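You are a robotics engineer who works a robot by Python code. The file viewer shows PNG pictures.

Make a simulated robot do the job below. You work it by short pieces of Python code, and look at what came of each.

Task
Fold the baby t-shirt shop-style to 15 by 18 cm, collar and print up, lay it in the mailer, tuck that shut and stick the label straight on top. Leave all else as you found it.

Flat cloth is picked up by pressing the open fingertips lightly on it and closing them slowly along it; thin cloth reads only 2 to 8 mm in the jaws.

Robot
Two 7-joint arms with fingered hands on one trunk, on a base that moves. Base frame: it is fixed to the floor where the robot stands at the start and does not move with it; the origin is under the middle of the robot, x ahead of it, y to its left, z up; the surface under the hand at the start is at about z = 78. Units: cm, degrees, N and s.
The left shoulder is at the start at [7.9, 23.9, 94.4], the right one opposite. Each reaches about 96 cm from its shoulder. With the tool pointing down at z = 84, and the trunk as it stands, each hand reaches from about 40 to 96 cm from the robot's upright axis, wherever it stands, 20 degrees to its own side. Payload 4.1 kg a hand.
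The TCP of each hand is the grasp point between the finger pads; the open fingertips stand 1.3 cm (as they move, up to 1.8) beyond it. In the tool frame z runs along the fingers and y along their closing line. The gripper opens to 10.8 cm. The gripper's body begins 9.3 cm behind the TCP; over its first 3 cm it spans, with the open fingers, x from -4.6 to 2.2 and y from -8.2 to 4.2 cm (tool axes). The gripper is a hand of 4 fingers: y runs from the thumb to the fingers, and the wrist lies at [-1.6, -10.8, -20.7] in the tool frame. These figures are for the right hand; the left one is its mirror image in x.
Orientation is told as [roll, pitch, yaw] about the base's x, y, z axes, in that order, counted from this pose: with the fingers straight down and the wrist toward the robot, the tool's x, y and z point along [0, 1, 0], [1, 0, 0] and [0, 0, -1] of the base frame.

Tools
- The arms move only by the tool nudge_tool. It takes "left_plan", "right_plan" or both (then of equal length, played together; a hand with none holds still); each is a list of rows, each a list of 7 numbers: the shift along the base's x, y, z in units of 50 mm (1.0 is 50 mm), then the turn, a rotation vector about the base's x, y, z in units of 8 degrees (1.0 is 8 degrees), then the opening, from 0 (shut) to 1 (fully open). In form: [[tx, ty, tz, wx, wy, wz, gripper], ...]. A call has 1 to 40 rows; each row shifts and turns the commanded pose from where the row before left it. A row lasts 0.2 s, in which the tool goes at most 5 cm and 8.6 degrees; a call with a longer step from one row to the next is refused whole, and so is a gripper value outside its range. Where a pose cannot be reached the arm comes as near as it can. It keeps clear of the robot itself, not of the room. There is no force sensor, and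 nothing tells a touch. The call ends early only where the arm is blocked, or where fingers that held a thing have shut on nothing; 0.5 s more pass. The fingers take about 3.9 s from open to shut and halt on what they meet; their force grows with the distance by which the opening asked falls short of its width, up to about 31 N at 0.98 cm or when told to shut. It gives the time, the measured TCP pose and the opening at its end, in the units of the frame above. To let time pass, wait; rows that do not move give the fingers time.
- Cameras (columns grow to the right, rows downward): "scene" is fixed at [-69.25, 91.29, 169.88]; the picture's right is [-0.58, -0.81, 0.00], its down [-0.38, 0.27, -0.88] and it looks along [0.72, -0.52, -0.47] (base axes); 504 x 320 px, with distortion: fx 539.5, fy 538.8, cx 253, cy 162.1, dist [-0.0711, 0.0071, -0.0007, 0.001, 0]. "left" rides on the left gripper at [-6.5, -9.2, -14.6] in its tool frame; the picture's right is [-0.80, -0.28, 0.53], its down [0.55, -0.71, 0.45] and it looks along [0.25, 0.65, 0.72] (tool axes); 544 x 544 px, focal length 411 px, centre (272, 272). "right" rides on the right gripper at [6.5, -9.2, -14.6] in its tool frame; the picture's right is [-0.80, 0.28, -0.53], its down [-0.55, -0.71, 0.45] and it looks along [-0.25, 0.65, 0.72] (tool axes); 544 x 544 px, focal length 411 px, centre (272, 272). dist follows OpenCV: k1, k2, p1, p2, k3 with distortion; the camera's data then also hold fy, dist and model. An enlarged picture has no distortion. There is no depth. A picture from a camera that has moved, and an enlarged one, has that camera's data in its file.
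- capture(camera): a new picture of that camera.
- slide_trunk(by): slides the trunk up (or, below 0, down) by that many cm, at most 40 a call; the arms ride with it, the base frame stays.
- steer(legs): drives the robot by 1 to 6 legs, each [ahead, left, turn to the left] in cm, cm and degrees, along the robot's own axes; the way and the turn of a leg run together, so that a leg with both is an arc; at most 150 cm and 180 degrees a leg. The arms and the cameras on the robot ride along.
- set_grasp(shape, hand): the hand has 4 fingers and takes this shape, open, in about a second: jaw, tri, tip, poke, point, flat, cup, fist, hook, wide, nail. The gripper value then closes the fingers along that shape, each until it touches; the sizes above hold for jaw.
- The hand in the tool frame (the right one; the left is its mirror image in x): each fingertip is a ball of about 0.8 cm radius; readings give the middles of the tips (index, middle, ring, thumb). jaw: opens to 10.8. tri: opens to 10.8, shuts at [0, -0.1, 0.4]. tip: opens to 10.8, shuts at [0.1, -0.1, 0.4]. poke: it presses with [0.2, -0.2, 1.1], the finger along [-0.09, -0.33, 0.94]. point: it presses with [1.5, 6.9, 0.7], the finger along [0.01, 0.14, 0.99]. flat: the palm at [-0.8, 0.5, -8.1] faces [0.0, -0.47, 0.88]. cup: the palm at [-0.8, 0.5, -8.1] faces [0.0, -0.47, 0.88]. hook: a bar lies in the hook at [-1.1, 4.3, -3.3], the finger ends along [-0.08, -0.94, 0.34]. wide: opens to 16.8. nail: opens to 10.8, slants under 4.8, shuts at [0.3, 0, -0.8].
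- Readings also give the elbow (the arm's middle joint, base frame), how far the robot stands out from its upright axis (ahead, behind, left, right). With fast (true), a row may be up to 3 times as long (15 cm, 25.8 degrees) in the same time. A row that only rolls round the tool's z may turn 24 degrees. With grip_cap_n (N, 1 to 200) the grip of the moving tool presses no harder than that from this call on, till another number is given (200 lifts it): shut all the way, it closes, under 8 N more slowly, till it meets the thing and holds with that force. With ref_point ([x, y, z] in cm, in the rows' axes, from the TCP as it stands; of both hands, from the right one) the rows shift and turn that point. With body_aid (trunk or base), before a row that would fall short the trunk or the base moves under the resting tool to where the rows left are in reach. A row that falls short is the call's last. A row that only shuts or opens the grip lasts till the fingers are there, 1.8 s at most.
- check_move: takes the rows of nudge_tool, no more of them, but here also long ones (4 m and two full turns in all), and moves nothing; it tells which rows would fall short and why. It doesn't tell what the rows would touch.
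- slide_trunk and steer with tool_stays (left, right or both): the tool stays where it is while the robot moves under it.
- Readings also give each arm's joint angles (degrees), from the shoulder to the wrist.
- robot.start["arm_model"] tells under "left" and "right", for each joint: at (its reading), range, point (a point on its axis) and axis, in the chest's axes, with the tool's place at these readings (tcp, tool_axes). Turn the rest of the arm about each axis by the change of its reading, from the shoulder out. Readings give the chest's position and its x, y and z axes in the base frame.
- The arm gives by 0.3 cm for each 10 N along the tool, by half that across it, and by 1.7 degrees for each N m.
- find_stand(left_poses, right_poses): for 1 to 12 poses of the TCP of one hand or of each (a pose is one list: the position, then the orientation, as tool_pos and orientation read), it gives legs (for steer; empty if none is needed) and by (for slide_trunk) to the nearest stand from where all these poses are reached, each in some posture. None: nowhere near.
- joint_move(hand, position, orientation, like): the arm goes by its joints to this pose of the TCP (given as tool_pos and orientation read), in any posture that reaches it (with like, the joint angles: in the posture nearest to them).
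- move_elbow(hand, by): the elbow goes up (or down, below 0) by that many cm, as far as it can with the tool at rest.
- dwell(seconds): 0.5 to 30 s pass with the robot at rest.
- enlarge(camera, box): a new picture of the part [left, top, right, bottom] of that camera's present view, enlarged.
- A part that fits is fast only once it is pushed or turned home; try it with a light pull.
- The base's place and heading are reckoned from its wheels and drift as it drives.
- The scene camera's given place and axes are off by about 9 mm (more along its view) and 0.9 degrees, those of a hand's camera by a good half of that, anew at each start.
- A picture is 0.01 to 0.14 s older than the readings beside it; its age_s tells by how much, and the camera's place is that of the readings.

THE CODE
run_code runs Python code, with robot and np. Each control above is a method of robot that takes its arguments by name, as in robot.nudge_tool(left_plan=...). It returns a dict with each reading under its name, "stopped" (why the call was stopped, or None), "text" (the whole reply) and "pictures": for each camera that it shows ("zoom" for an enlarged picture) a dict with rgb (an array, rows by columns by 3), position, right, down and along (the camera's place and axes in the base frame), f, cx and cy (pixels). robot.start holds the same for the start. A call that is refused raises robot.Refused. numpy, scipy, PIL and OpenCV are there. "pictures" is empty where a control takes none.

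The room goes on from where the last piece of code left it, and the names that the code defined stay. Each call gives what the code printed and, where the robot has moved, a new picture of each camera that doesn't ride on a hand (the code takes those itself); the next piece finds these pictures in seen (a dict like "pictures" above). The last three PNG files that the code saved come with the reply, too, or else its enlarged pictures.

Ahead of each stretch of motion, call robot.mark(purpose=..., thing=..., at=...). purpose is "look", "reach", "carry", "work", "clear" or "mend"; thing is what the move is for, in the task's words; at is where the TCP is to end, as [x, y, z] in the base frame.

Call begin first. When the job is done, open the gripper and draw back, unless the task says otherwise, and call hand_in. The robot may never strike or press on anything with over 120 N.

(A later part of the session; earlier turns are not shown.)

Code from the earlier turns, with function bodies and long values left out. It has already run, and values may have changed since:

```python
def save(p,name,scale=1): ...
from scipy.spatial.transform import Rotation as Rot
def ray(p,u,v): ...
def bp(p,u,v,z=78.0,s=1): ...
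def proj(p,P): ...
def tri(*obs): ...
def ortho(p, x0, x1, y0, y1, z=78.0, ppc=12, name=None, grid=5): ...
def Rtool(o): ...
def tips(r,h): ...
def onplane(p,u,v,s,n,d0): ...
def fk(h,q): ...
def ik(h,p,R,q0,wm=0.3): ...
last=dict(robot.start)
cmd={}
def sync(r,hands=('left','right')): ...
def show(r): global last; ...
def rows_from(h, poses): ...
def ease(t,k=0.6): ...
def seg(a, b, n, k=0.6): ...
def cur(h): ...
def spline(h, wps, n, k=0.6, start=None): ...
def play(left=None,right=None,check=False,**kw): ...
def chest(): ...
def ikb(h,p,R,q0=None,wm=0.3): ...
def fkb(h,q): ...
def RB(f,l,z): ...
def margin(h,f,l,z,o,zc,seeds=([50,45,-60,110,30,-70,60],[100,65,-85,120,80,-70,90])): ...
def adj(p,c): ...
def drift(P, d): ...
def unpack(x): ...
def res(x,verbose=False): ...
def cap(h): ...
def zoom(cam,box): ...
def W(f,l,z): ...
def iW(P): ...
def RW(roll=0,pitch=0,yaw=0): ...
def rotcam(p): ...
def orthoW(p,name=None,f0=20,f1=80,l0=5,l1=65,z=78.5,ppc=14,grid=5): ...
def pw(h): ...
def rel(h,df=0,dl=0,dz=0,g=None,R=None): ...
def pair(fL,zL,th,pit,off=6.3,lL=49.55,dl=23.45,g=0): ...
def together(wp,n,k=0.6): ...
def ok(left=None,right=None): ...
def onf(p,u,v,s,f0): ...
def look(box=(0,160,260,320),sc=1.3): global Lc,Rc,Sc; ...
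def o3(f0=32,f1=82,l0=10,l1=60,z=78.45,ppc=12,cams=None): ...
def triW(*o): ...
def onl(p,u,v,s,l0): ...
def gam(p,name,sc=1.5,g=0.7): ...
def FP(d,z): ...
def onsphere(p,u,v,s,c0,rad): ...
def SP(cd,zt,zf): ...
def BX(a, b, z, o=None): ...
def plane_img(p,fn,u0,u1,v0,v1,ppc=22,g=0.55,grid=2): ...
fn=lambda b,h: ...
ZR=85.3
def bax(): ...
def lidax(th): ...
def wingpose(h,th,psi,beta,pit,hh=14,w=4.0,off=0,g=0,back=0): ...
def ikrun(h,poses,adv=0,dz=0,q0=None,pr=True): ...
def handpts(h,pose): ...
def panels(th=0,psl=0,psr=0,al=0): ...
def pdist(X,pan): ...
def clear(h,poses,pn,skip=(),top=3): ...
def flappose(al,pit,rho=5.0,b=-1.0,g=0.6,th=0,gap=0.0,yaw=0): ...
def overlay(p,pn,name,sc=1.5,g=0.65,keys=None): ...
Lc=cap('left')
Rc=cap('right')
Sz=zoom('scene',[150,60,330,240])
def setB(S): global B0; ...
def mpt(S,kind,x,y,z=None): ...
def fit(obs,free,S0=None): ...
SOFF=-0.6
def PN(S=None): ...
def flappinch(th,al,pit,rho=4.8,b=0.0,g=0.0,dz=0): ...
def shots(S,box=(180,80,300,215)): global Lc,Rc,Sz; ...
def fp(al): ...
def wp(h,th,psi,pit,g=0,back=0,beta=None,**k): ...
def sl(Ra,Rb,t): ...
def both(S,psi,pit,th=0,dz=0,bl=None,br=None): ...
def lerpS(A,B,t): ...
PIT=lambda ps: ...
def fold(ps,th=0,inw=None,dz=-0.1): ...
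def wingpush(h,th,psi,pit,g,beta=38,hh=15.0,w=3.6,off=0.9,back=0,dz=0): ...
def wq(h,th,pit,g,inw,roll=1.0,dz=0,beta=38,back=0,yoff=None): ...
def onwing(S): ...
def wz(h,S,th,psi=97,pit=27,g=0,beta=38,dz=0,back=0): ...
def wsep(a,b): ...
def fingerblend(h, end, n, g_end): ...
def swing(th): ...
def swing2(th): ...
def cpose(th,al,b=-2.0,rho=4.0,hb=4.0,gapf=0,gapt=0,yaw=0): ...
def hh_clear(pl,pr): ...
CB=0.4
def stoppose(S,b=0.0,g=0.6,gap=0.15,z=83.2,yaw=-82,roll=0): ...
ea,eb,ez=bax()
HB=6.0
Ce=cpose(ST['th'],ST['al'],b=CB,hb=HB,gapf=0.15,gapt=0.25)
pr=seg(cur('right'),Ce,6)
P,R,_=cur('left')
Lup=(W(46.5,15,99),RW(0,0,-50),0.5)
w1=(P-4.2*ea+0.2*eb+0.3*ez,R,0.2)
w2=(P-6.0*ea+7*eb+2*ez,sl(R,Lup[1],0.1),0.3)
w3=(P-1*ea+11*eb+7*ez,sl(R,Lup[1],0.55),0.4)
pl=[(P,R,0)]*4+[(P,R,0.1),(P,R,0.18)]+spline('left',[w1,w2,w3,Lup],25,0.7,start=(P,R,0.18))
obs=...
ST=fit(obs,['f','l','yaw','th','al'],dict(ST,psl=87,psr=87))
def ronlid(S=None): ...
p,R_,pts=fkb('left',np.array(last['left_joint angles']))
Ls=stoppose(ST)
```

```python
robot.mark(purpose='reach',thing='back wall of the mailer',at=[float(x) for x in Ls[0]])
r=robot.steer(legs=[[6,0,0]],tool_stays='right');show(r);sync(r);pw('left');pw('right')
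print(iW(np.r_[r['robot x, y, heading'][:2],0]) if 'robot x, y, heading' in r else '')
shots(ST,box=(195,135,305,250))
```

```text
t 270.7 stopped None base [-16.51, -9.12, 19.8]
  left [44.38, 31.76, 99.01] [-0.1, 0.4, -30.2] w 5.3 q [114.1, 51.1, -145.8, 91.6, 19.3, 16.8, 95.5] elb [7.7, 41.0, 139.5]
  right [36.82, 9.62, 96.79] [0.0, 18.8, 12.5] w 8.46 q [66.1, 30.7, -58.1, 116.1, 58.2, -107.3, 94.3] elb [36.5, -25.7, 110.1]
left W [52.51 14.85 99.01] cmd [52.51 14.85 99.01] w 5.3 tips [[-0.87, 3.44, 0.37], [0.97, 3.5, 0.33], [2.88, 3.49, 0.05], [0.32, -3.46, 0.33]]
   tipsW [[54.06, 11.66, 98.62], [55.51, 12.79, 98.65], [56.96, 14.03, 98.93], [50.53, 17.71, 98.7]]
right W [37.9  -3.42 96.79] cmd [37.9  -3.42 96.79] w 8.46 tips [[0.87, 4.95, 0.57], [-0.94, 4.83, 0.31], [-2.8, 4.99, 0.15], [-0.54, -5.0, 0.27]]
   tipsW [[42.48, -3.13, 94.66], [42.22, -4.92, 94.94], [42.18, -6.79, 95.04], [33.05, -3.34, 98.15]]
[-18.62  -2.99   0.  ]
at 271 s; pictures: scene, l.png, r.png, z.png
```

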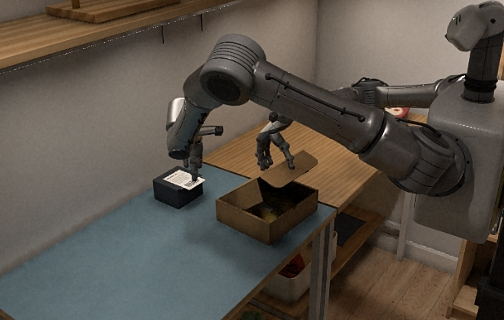

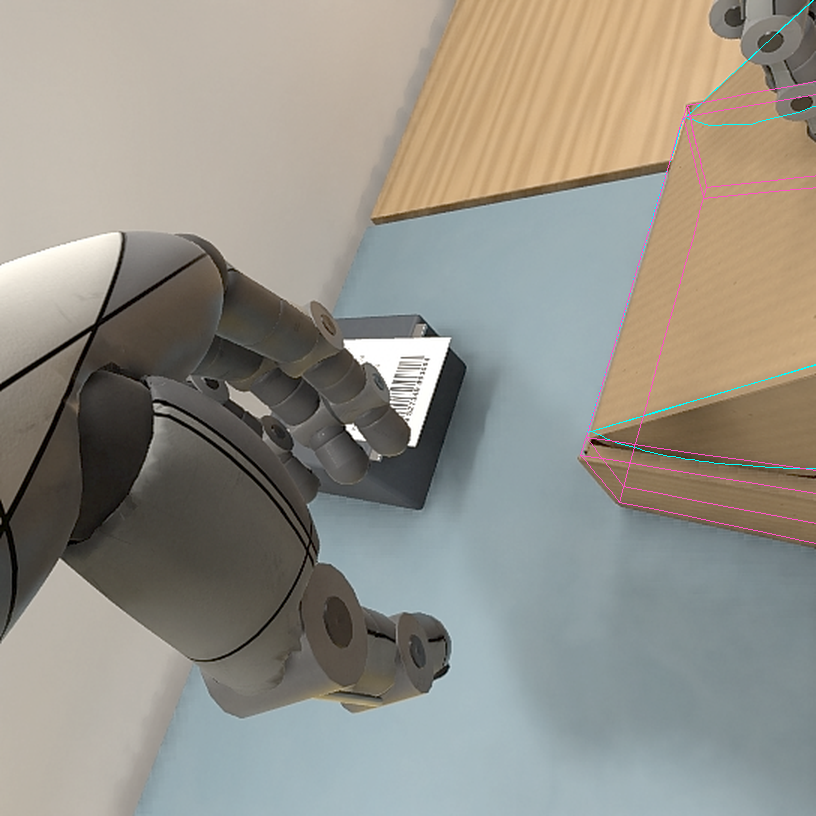

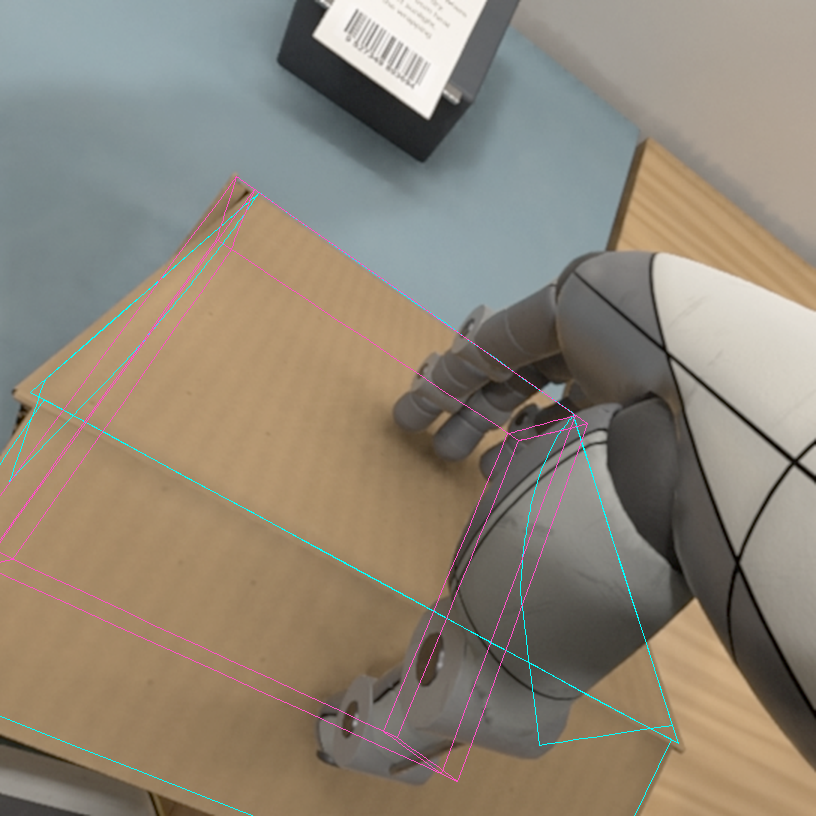

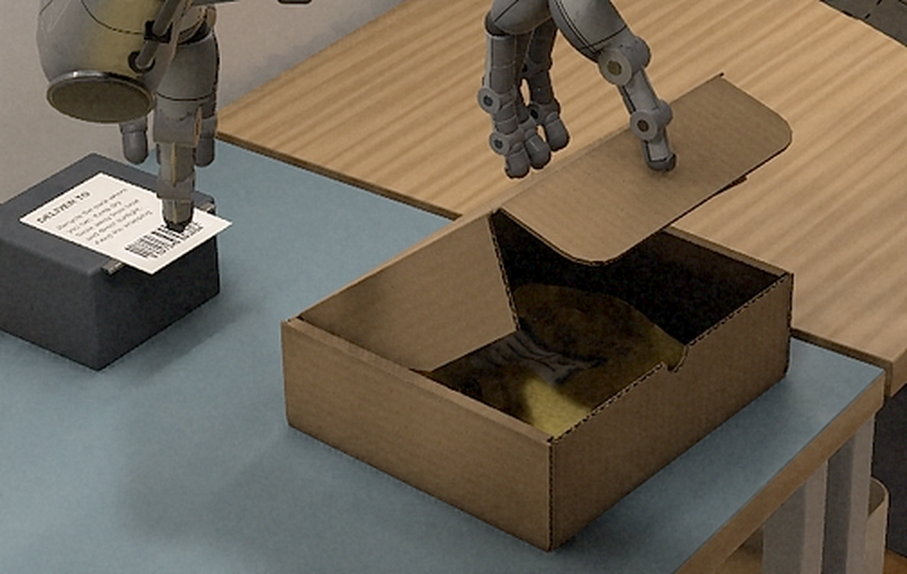

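```python
SS=dict(ST,f=52.1,yaw=-3.8)
Ls=stoppose(SS);Lo=stoppose(SS,gap=1.0);setB(ST);ea,eb,ez=bax()
pl=spline('left',[(Lo[0]+9*ez+4*eb+0.5*ea,sl(cur('left')[1],Lo[1],0.9),0.6),(Lo[0]+2.5*ez,Lo[1],0.6),Ls],16,0.7)
HB=6.4
c1=cpose(ST['th'],ST['al'],b=0.6,hb=HB,rho=3.4,gapf=0.05,gapt=0.45);c2=cpose(ST['th'],ST['al'],b=0.6,hb=HB,rho=4.5,gapf=0.05,gapt=0.45)
pr=seg(cur('right'),c1,5)+seg(c1,c2,6)
clear('left',pl,PN(),top=3);print(ok(pl,pr));hh_clear(pl,pr+[pr[-1]]*20)
robot.mark(purpose='reach',thing='back wall of the mailer',at=[float(x) for x in Ls[0]])
r=play(pl,pr);pw('left');pw('right')
shots(ST,box=(195,135,305,250));ronlid()
```

```text
left [((np.float64(0.41), 15, 'th'), 'back'), ((np.float64(0.41), 15, 'th'), 'lid'), ((np.float64(3.73), 15, 'idx'), 'table')]
True
hands (3.3, 14, 'cam', 'idx2')
t 274.9 stopped None base [-16.51, -9.12, 19.8]
  left [52.29, 13.21, 83.26] [-0.1, 0.2, -65.9] w 6.32 q [88.4, 22.1, -127.1, 50.3, 2.0, 40.0, 87.5] elb [19.5, 30.5, 119.5]
  right [36.02, 9.39, 96.81] [0.2, 19.2, 14.9] w 9.28 q [72.2, 35.2, -65.5, 118.2, 63.4, -99.5, 97.1] elb [37.6, -26.8, 114.6]
left W [53.67 -5.28 83.26] cmd [53.67 -5.26 83.2 ] w 6.32 tips [[-0.88, 3.96, 0.37], [0.85, 3.93, 0.42], [2.69, 4.02, 0.02], [0.4, -3.95, 0.22]]
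   tipsW [[53.09, -9.3, 82.88], [54.81, -9.14, 82.82], [56.66, -9.09, 83.22], [53.78, -1.31, 83.05]]
right W [37.07 -3.37 96.81] cmd [37.07 -3.31 96.76] w 9.28 tips [[0.9, 5.34, 0.46], [-0.97, 5.44, 0.42], [-2.85, 5.38, 0.12], [-0.63, -5.49, 0.18]]
   tipsW [[42.02, -2.89, 94.62], [41.97, -4.76, 94.62], [41.85, -6.64, 94.92], [31.79, -3.55, 98.44]]
lid b [ 1.44 -0.43 -2.31 -0.08] v [13.59 13.51 13.67 23.86] n [ 0.9   0.97  1.22 -2.57]
flap b [ 1.44 -0.43 -2.31 -0.08] v [-4.47 -4.57 -4.68  4.42] n [-4.54 -4.57 -4.29  1.66]
at 275 s; pictures: scene, l.png, r.png, z.png
```

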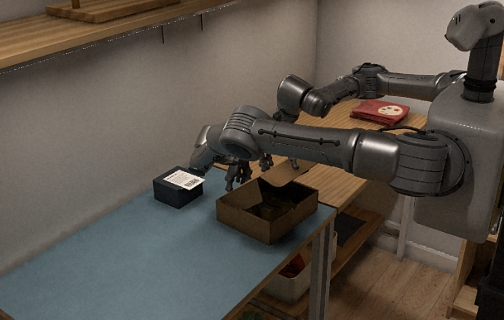

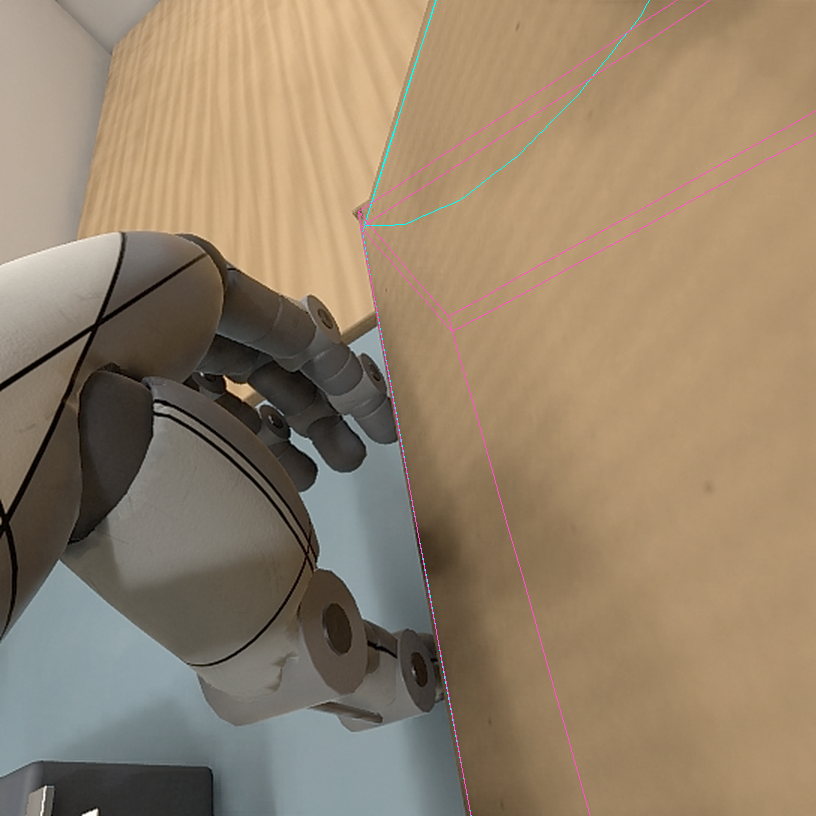

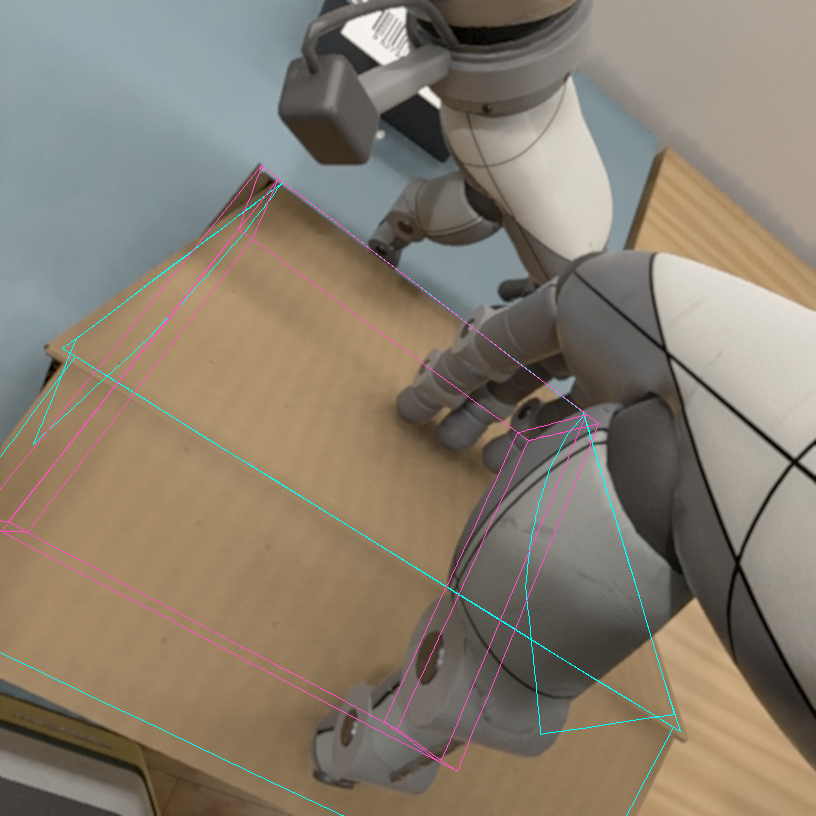

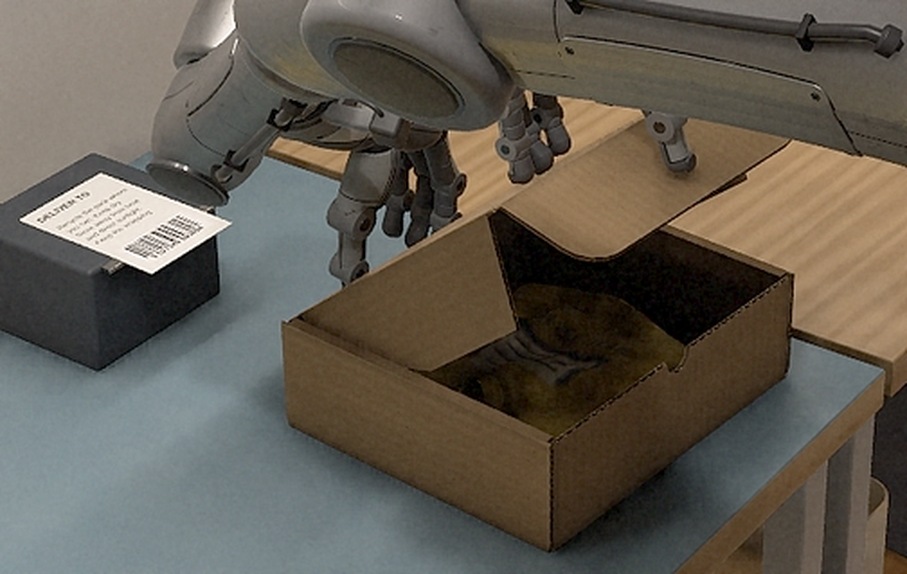

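```python
def tuck(S,th,al,rho,gapf=0.2,gapt=0.0,hb=HB,b=0.6):
    setB(S);o=cpose(th,al,b=b,hb=hb,rho=rho,gapf=gapf,gapt=gapt);setB(ST);return o
pr=[tuck(ST,50.6,52,4.5,0.05,0.2)]
for i in range(1,17):
    t=ease(i/16,.5);pr.append(tuck(lerpS(ST,SS,min(1,2*t)),50.6+7.4*t,52+55*t,4.5-0.45*t,0.05+0.2*min(1,3*t),-0.1*t))
print(ok(None,pr));hh_clear([cur('left')]*20,pr)
robot.mark(purpose='work',thing='tuck flap of the mailer',at=[float(x) for x in pr[-1][0]])
r=play(None,pr);pw('left');pw('right')
S=dict(SS,th=58,al=107);shots(S,box=(205,145,305,250));ronlid(S)
```

```text
True
hands (3.4, 0, 'cam', 'idx2')
t 278.8 stopped None base [-16.51, -9.12, 19.8]
  left [52.28, 13.2, 83.26] [-0.2, 0.2, -66.0] w 6.4 q [88.3, 21.9, -127.2, 49.8, 2.1, 40.6, 87.4] elb [19.5, 30.4, 119.4]
  right [36.2, 9.2, 93.24] [0.0, -9.1, 15.9] w 6.63 q [68.3, 34.2, -83.1, 128.0, 24.6, -102.8, 107.8] elb [36.8, -27.3, 110.9]
left W [53.66 -5.29 83.26] cmd [53.67 -5.26 83.2 ] w 6.4 tips [[-0.88, 3.96, 0.37], [0.85, 3.93, 0.42], [2.69, 4.02, 0.02], [0.34, -4.17, 0.32]]
   tipsW [[53.07, -9.3, 82.88], [54.79, -9.15, 82.82], [56.64, -9.1, 83.22], [53.69, -1.1, 82.95]]
right W [37.18 -3.61 93.24] cmd [37.31 -3.57 93.16] w 6.63 tips [[0.82, 3.98, 0.42], [-1.04, 4.22, 0.43], [-2.78, 3.95, 0.04], [-0.38, -4.4, 0.24]]
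   tipsW [[41.22, -3.06, 93.45], [41.33, -4.93, 93.48], [40.88, -6.65, 93.83], [32.85, -3.69, 92.31]]
lid b [ 1.37 -0.49 -2.23  0.18] v [13.65 13.46 13.92 20.08] n [ 1.09  1.24  1.35 -4.29]
flap b [ 1.37 -0.49 -2.23  0.18] v [0.79 0.7  0.45 4.05] n [-6.3  -6.52 -6.11  1.43]
at 279 s; pictures: scene, l.png, r.png, z.png
```

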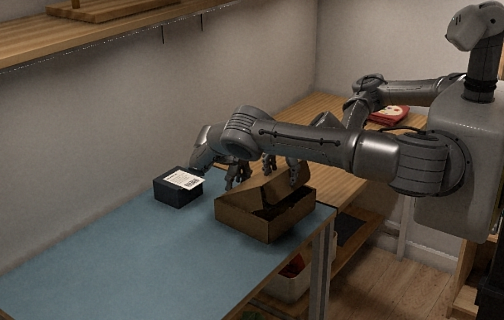

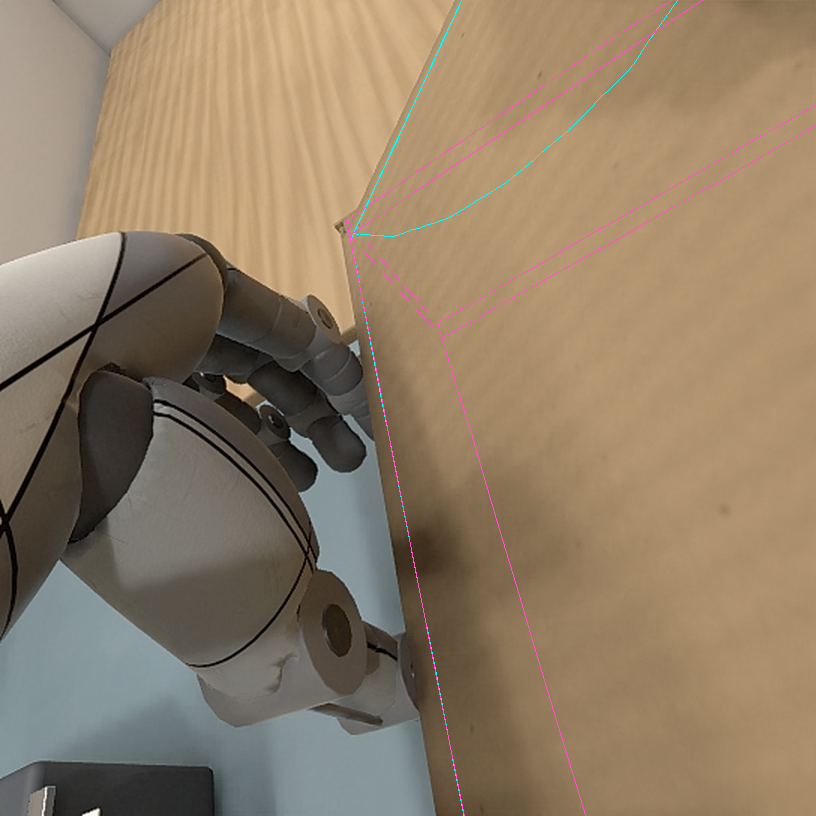

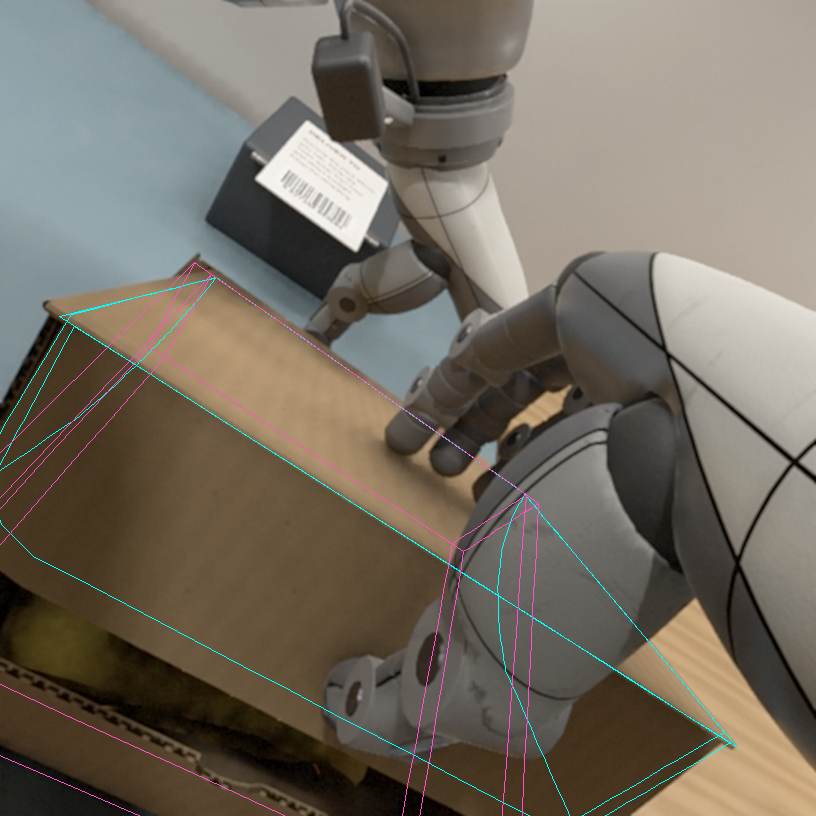

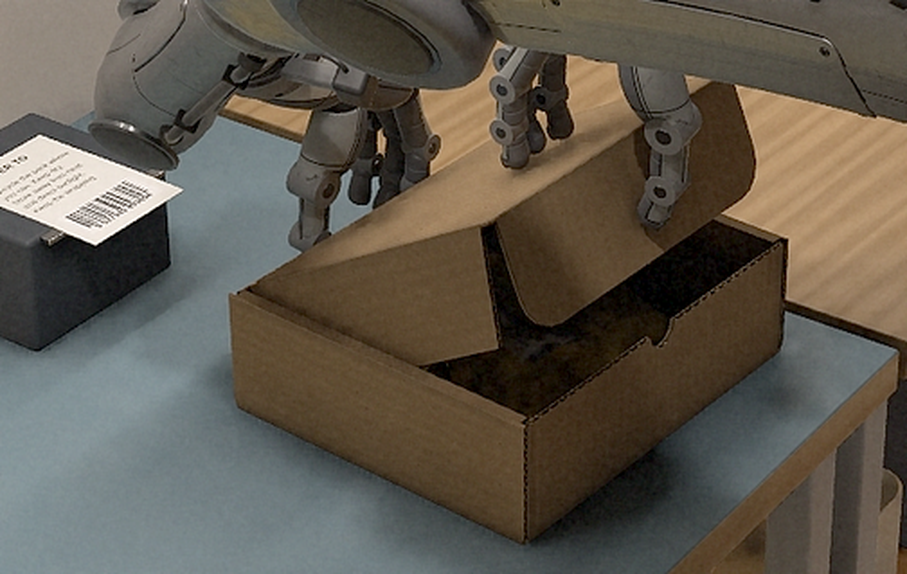

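```python
obs=[(Lc,1.5,336,225,('box',0.15,-11.9,85.3)),(Rc,1.5,46,303,('lid',10.75,20.05)),(Rc,1.5,199,256,('box',0.15,11.9,85.3)),
(Sz,1.8,488,222,('lid',10.75,20.05)),(Sz,1.8,229,293,('box',0.15,11.9,85.3),2),(Sz,1.8,525,541,('box',-20.3,11.9,78.15),2),(Sz,1.8,237,407,('box',0.15,11.9,78.15),2),(Sz,1.8,781,350,('box',-20.3,-11.9,78.15),2),(Sz,1.8,788,239,('box',-20.3,-11.9,85.3),2),(Sz,1.8,556,324,('flap',8.6,6.6),1.5),(Sz,1.8,754,184,('flap',-8.9,6.6),1.5),(Sz,1.8,498,348,('wingL',6.35,17.1),.5)]
S=fit(obs,['f','l','yaw','th','al'],dict(SS,th=58,al=98));ronlid(S)
overlay(Rc,PN(S),'r.png')
Sq=dict(Sz);Sq['position']=Sz['position']-W(0,SOFF,0);overlay(Sq,PN(S),'z.png',1.8)
# flap edge and rim lines seen by the right camera, cut by planes of constant b
setB(S);ea,eb,ez=bax();o=BX(0,0,ZR)
def lineplane(p,uv1,uv2,sc):
    o1,d1=ray(p,(uv1[0]+.5)/sc-.5,(uv1[1]+.5)/sc-.5);_,d2=ray(p,(uv2[0]+.5)/sc-.5,(uv2[1]+.5)/sc-.5);n=np.cross(d1,d2);return o1,n/np.linalg.norm(n)
o1,n=lineplane(Rc,(0,570),(250,703),1.5)
for al in range(92,108,2):
    pn=panels(S['th'],87,87,al)['flap'];print(al,round(float((pn[0]+4*eb+6.6*pn[2]-o1)@n),2),end='; ')
o1,n=lineplane(Rc,(0,662),(190,757),1.5)
print('\nrim a',[(a,round(float((BX(a,4,85.3)-o1)@n),2)) for a in(-19.7,-20,-20.3)]);setB(ST)
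```

```text
{'f': 52.39, 'l': -5.13, 'yaw': -4.1, 'th': 58.21, 'psl': 87, 'psr': 87, 'al': 95.27}
[0.12 0.16 0.08 0.04 0.18 0.13 0.13 0.1  0.16 0.1  0.2  0.04]
lid b [ 1.27 -0.59 -2.33  0.04] v [13.89 13.7  14.15 20.34] n [ 0.98  1.14  1.26 -4.37]
flap b [ 1.27 -0.59 -2.33  0.04] v [-0.43 -0.56 -0.72  4.31] n [-6.07 -6.28 -5.84  0.84]
92 0.29; 94 0.14; 96 -0.01; 98 -0.17; 100 -0.33; 102 -0.5; 104 -0.68; 106 -0.86; 
rim a [(-19.7, -0.47), (-20, -0.18), (-20.3, 0.1)]
at 279 s; pictures: r.png, z.png
```

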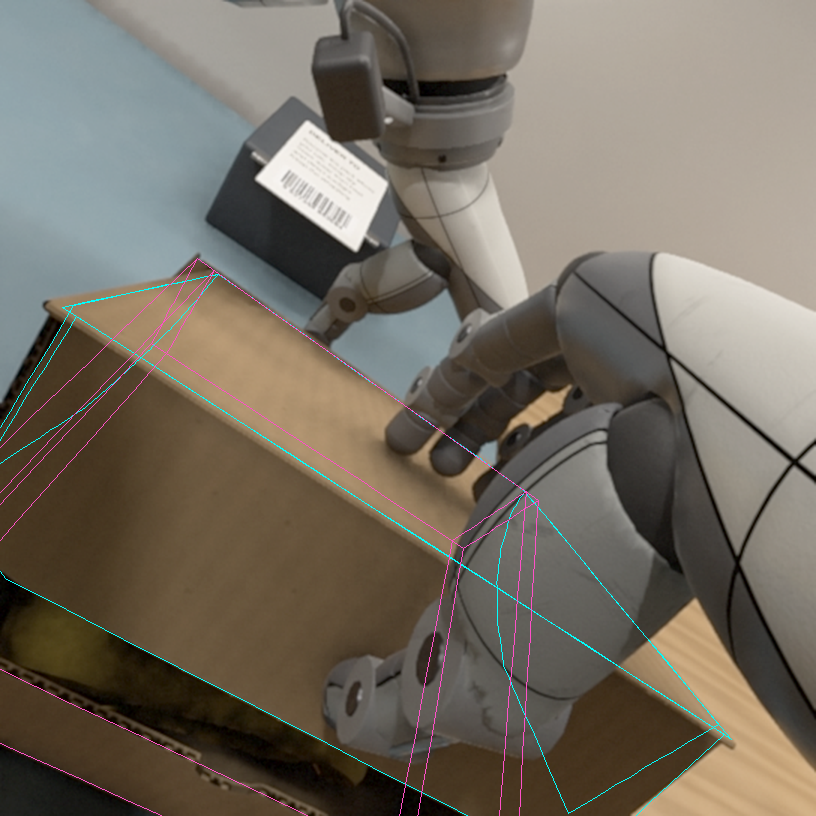

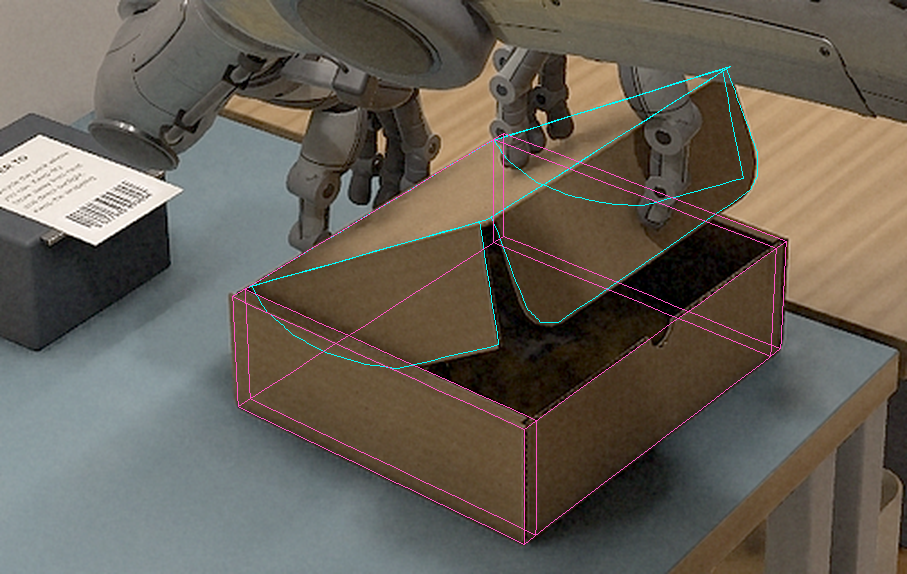

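```python
ST=dict(S);setB(ST)
c0=cur('right');wps=[tuck(ST,60.5,112,4.15,0.2,-0.1),tuck(ST,67.5,114,4.1,0.1,-0.1)]
pr=spline('right',wps,9,0.6)
print(ok(None,pr))
robot.mark(purpose='work',thing='tuck flap of the mailer',at=[float(x) for x in pr[-1][0]])
r=play(None,pr);pw('left');pw('right')
S=dict(ST,th=67.5,al=106);shots(S,box=(215,165,325,250));ronlid(S)
gam(zoom('right',[0,300,280,544]),'l.png',1.6,0.55)
```

```text
True
t 281.1 stopped None base [-16.51, -9.12, 19.8]
  left [52.31, 13.3, 83.3] [-0.2, 0.2, -66.1] w 6.67 q [88.2, 21.9, -127.2, 49.6, 2.1, 40.8, 87.3] elb [19.5, 30.4, 119.4]
  right [35.53, 9.19, 90.57] [0.3, -20.1, 15.5] w 6.12 q [65.1, 31.3, -92.4, 126.6, 6.9, -106.2, 112.0] elb [35.8, -26.6, 107.9]
left W [53.72 -5.21 83.3 ] cmd [53.67 -5.26 83.2 ] w 6.67 tips [[-0.85, 3.82, 0.51], [0.85, 3.93, 0.42], [2.69, 4.02, 0.02], [0.38, -4.14, 0.39]]
   tipsW [[53.15, -9.08, 82.78], [54.85, -9.06, 82.86], [56.69, -9.02, 83.26], [53.8, -1.05, 82.92]]
right W [36.54 -3.39 90.57] cmd [36.73 -3.41 90.44] w 6.12 tips [[0.79, 3.76, 0.37], [-0.97, 3.83, 0.42], [-2.78, 3.95, 0.04], [-0.4, -3.96, 0.27]]
   tipsW [[40.25, -2.87, 91.52], [40.2, -4.63, 91.49], [40.05, -6.44, 91.88], [32.9, -3.51, 88.95]]
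lid b [ 1.38 -0.38 -2.19  0.22] v [13.72 13.63 13.8  19.47] n [ 1.05  1.05  1.4  -4.11]
flap b [ 1.38 -0.38 -2.19  0.22] v [0.7  0.72 0.33 4.07] n [-6.23 -6.31 -6.25  0.72]
at 281 s; pictures: scene, r.png, z.png, l.png
```

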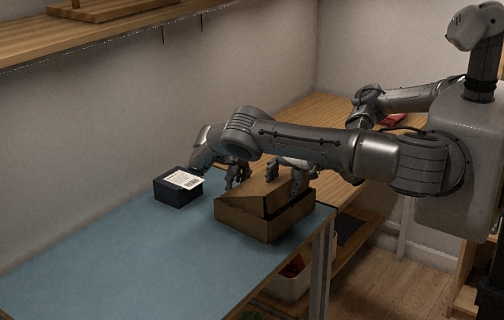

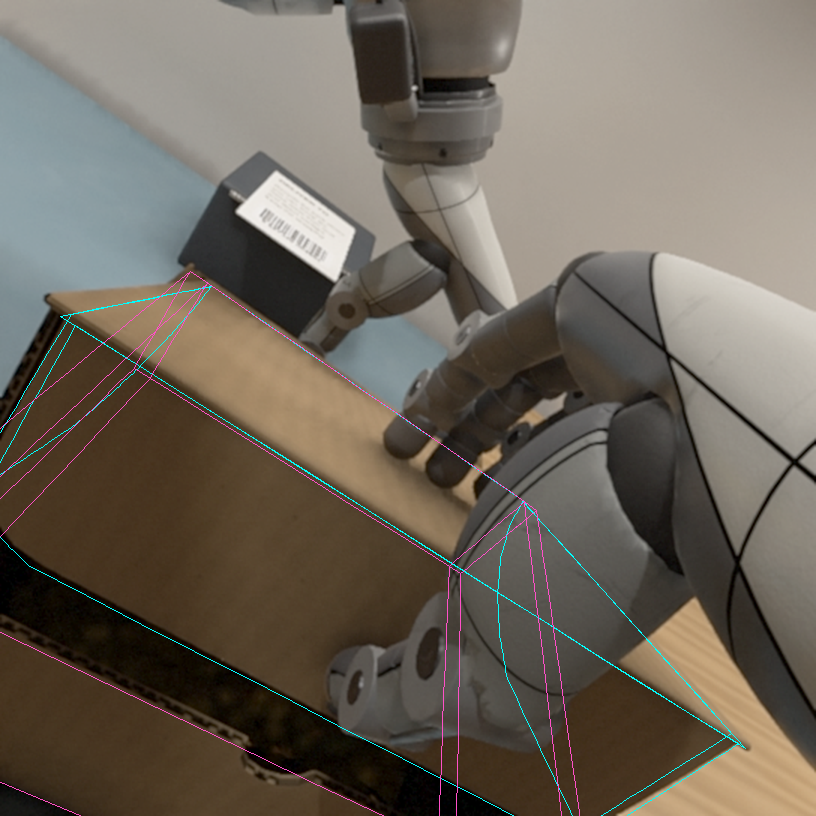

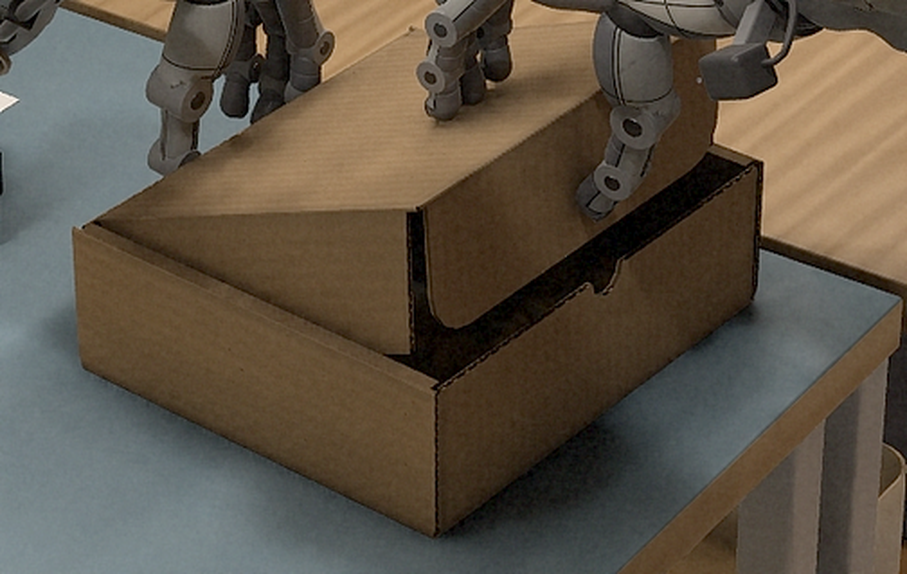

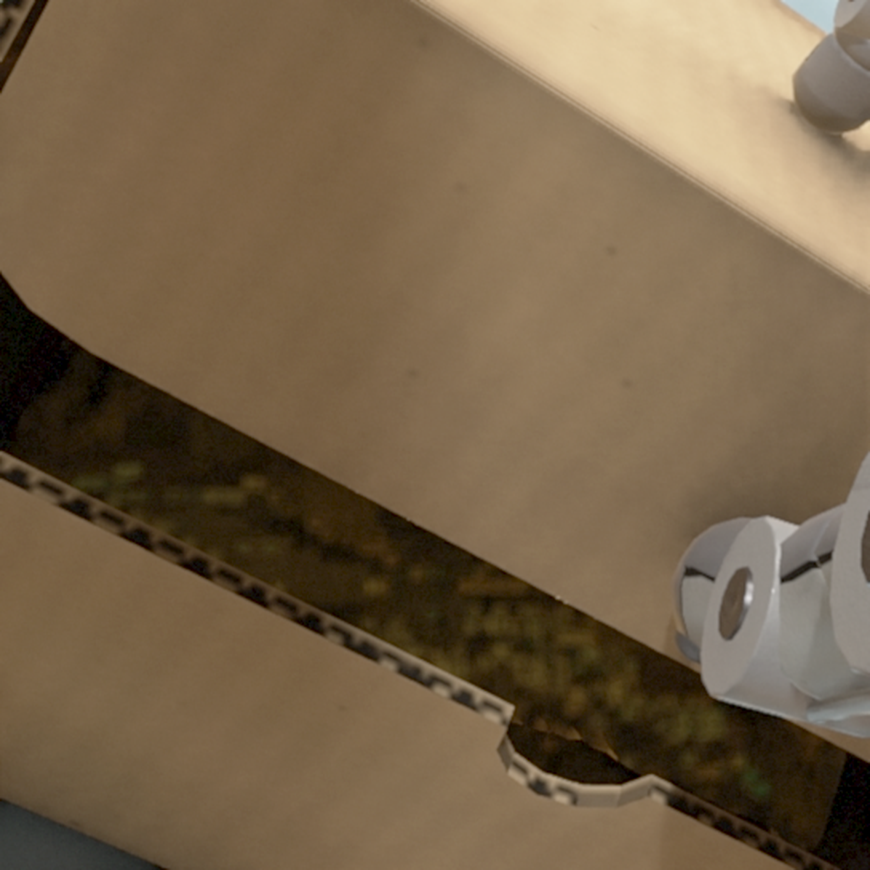

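```python
pr=[tuck(ST,67.5+7.5*ease(i/5,.5),114,4.05,0.0,-0.1) for i in range(1,6)]
clear('right',pr[-1:],PN(dict(ST,th=74.5,al=106)),top=4);setB(ST)
robot.mark(purpose='work',thing='tuck flap of the mailer',at=[float(x) for x in pr[-1][0]])
r=play(None,pr);pw('right')
S=dict(ST,th=74.5,al=106);shots(S,box=(215,165,325,250));ronlid(S)
```

```text
right [((np.float64(-0.56), 0, 'th'), 'flap'), ((np.float64(-0.12), 0, 'mid'), 'lid'), ((np.float64(0.4), 0, 'th'), 'front'), ((np.float64(7.28), 0, 'th'), 'table')]
t 282.2 stopped stopped in row 2 (left hand): the held thing left the tool; the commanded pose is now the measured one base [-16.51, -9.12, 19.8]
  left [52.31, 13.15, 83.24] [-0.3, 0.2, -66.2] w 6.83 q [88.2, 21.7, -127.3, 49.3, 2.2, 41.0, 87.4] elb [19.5, 30.3, 119.3]
  right [35.36, 9.16, 90.31] [0.2, -20.8, 15.6] w 5.89 q [65.3, 31.1, -93.6, 126.5, 6.0, -106.5, 112.8] elb [35.8, -26.4, 107.9]
time_s: 282.2
left_tool_pos: [52.31, 13.15, 83.24]
left_orientation: [-0.3, 0.2, -66.2]
left_grip_width: 6.83
left_shape: jaw
left_fingertips: [[-0.94, 3.95, 0.49], [0.86, 3.96, 0.33], [2.69, 4.02, 0.02], [0.49, -4.3, 0.31]]
left_joint angles: [88.2, 21.7, -127.3, 49.3, 2.2, 41.0, 87.4]
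left_elbow: [19.5, 30.3, 119.3]
right_tool_pos: [35.36, 9.16, 90.31]
right_orientation: [0.2, -20.8, 15.6]
right_grip_width: 5.89
right_shape: jaw
right_fingertips: [[0.86, 3.56, 0.31], [-0.97, 3.68, 0.4], [-2.8, 3.3, 0.0], [-0.42, -3.75, 0.26]]
right_joint angles: [65.3, 31.1, -93.6, 126.5, 6.0, -106.5, 112.8]
right_elbow: [35.8, -26.4, 107.9]
right joints allow a turn about the tool's z of: [10.0, -220.0]
trunk travel left (down, up): [-70.9, 23.1]
robot x, y, heading: [-16.51, -9.12, 19.8]
stands out: [78.0, 29.0, 33.0, 42.0]
chest position: [-16.1, -8.92, 120.16]
chest axes: [[0.94, 0.3411, -0.0047], 
right W [36.37 -3.36 90.31] cmd [36.37 -3.36 90.31] w 5.89 tips [[0.86, 3.56, 0.31], [-0.97, 3.68, 0.4], [-2.8, 3.3, 0.0], [-0.42, -3.75, 0.26]]
   tipsW [[39.86, -2.75, 91.29], [39.88, -4.59, 91.24], [39.25, -6.38, 91.47], [32.94, -3.53, 88.73]]
lid b [ 1.48 -0.35 -2.18  0.21] v [13.8  13.65 14.2  19.72] n [ 2.38  2.38  2.47 -1.91]
flap b [ 1.48 -0.35 -2.18  0.21] v [-0.61 -0.56 -0.8   1.88] n [-6.52 -6.66 -6.16  0.36]
at 282 s; pictures: scene, l.png, r.png, z.png
```

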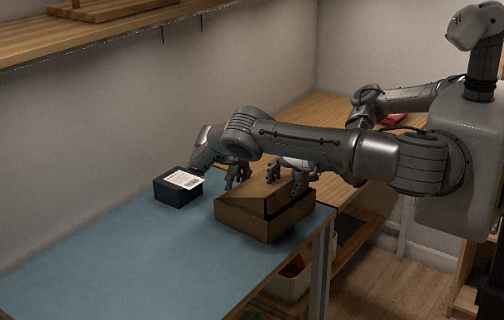

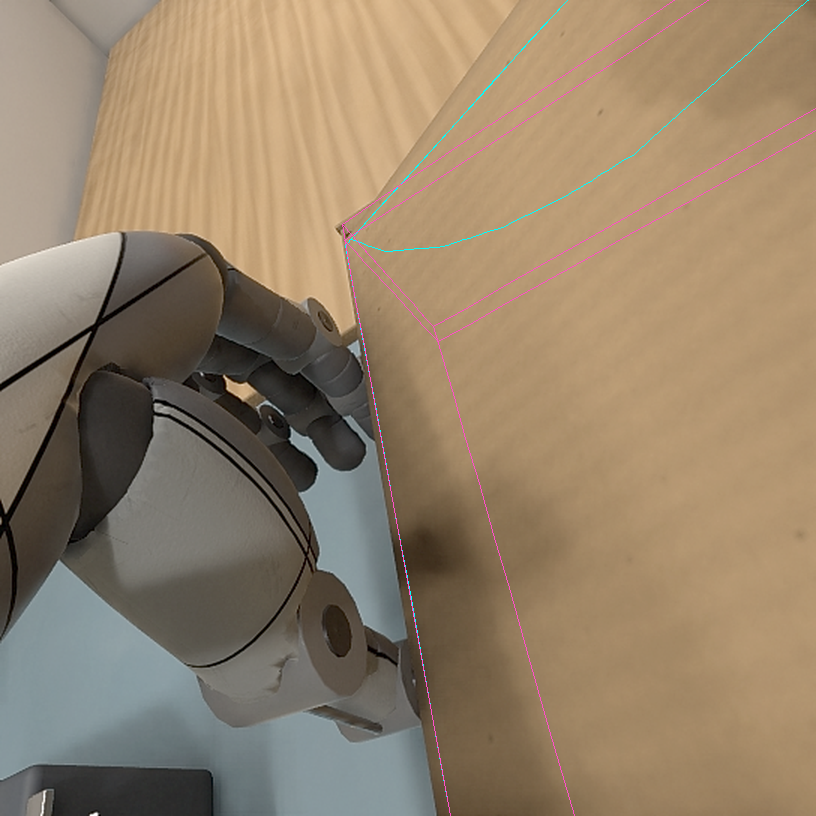

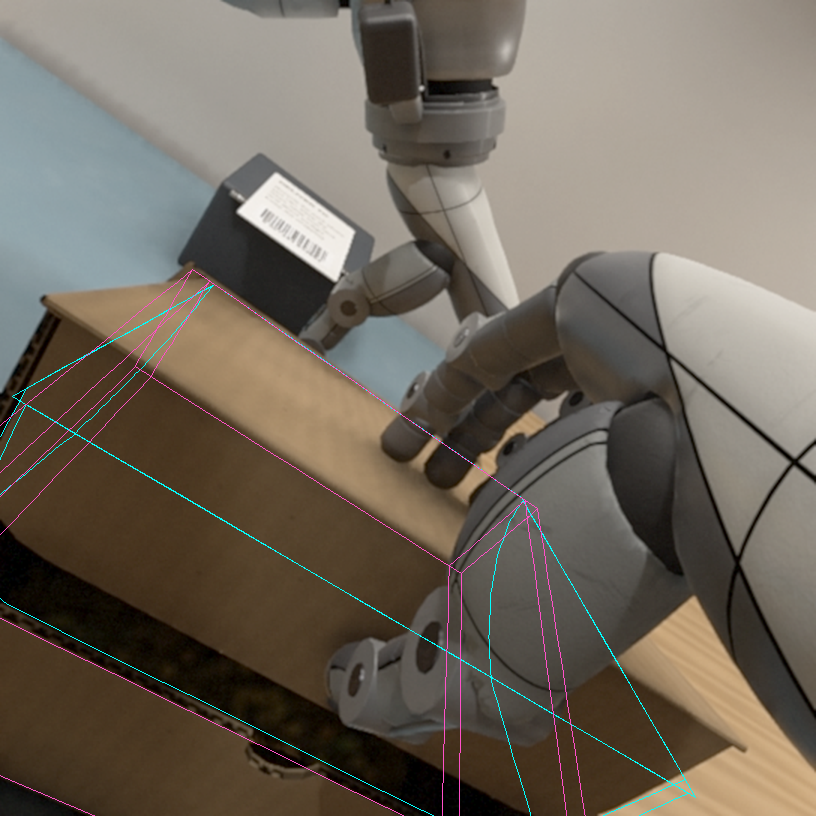

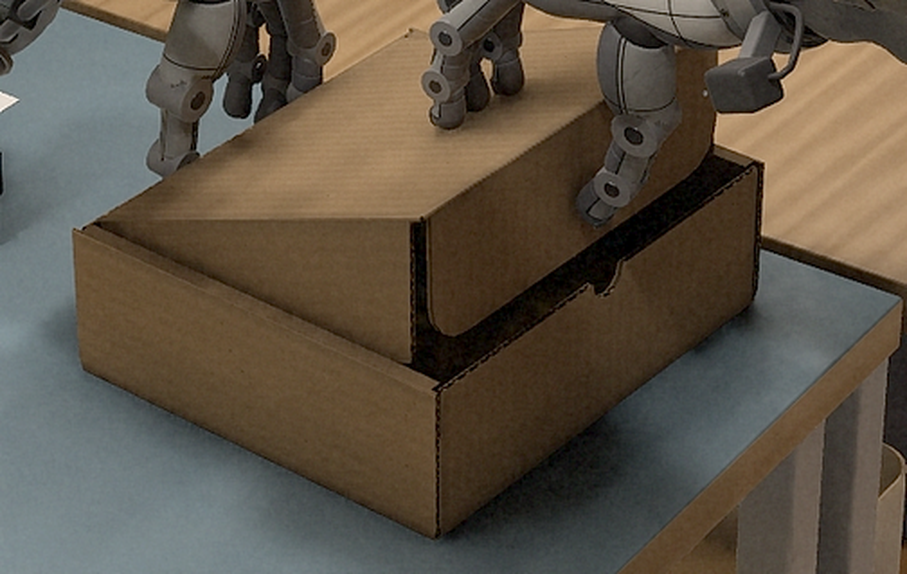

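```python
sync(r,['left'])
pr=[tuck(ST,68.3+6.7*ease(i/5,.5),113,4.05,0.0,-0.1) for i in range(1,6)]
print([round(p[2],3) for p in pr],cmd['right']['g'],cmd['left']['g'])
r=play(None,pr);pw('right')
S=dict(ST,th=74.5,al=106);shots(S,box=(215,165,325,250));ronlid(S)
```

```text
[np.float64(0.552), np.float64(0.552), np.float64(0.552), np.float64(0.552), np.float64(0.552)] 0.5462288118519558 0.6
t 283.7 stopped None base [-16.51, -9.12, 19.8]
  left [52.31, 13.2, 83.25] [-0.4, 0.1, -66.2] w 6.51 q [88.1, 21.7, -127.3, 49.2, 2.2, 41.1, 87.3] elb [19.5, 30.3, 119.3]
  right [35.19, 9.11, 88.43] [-0.1, -26.9, 15.8] w 5.93 q [63.5, 29.2, -98.9, 123.4, -3.2, -107.9, 114.8] elb [35.0, -25.9, 106.1]
right W [36.2  -3.35 88.43] cmd [36.15 -3.36 88.33] w 5.93 tips [[0.77, 3.56, 0.4], [-0.85, 3.75, 0.36], [-2.79, 3.18, -0.11], [-0.42, -3.96, 0.38]]
   tipsW [[39.6, -2.82, 89.68], [39.63, -4.44, 89.81], [38.78, -6.33, 89.97], [32.81, -3.53, 86.3]]
lid b [ 1.39 -0.23 -2.17  0.19] v [13.63 13.51 14.25 19.19] n [ 0.77  0.93  0.9  -4.28]
flap b [ 1.39 -0.23 -2.17  0.19] v [0.99 0.87 0.7  4.31] n [-6.24 -6.4  -5.68  0.5 ]
at 284 s; pictures: scene, l.png, r.png, z.png
```

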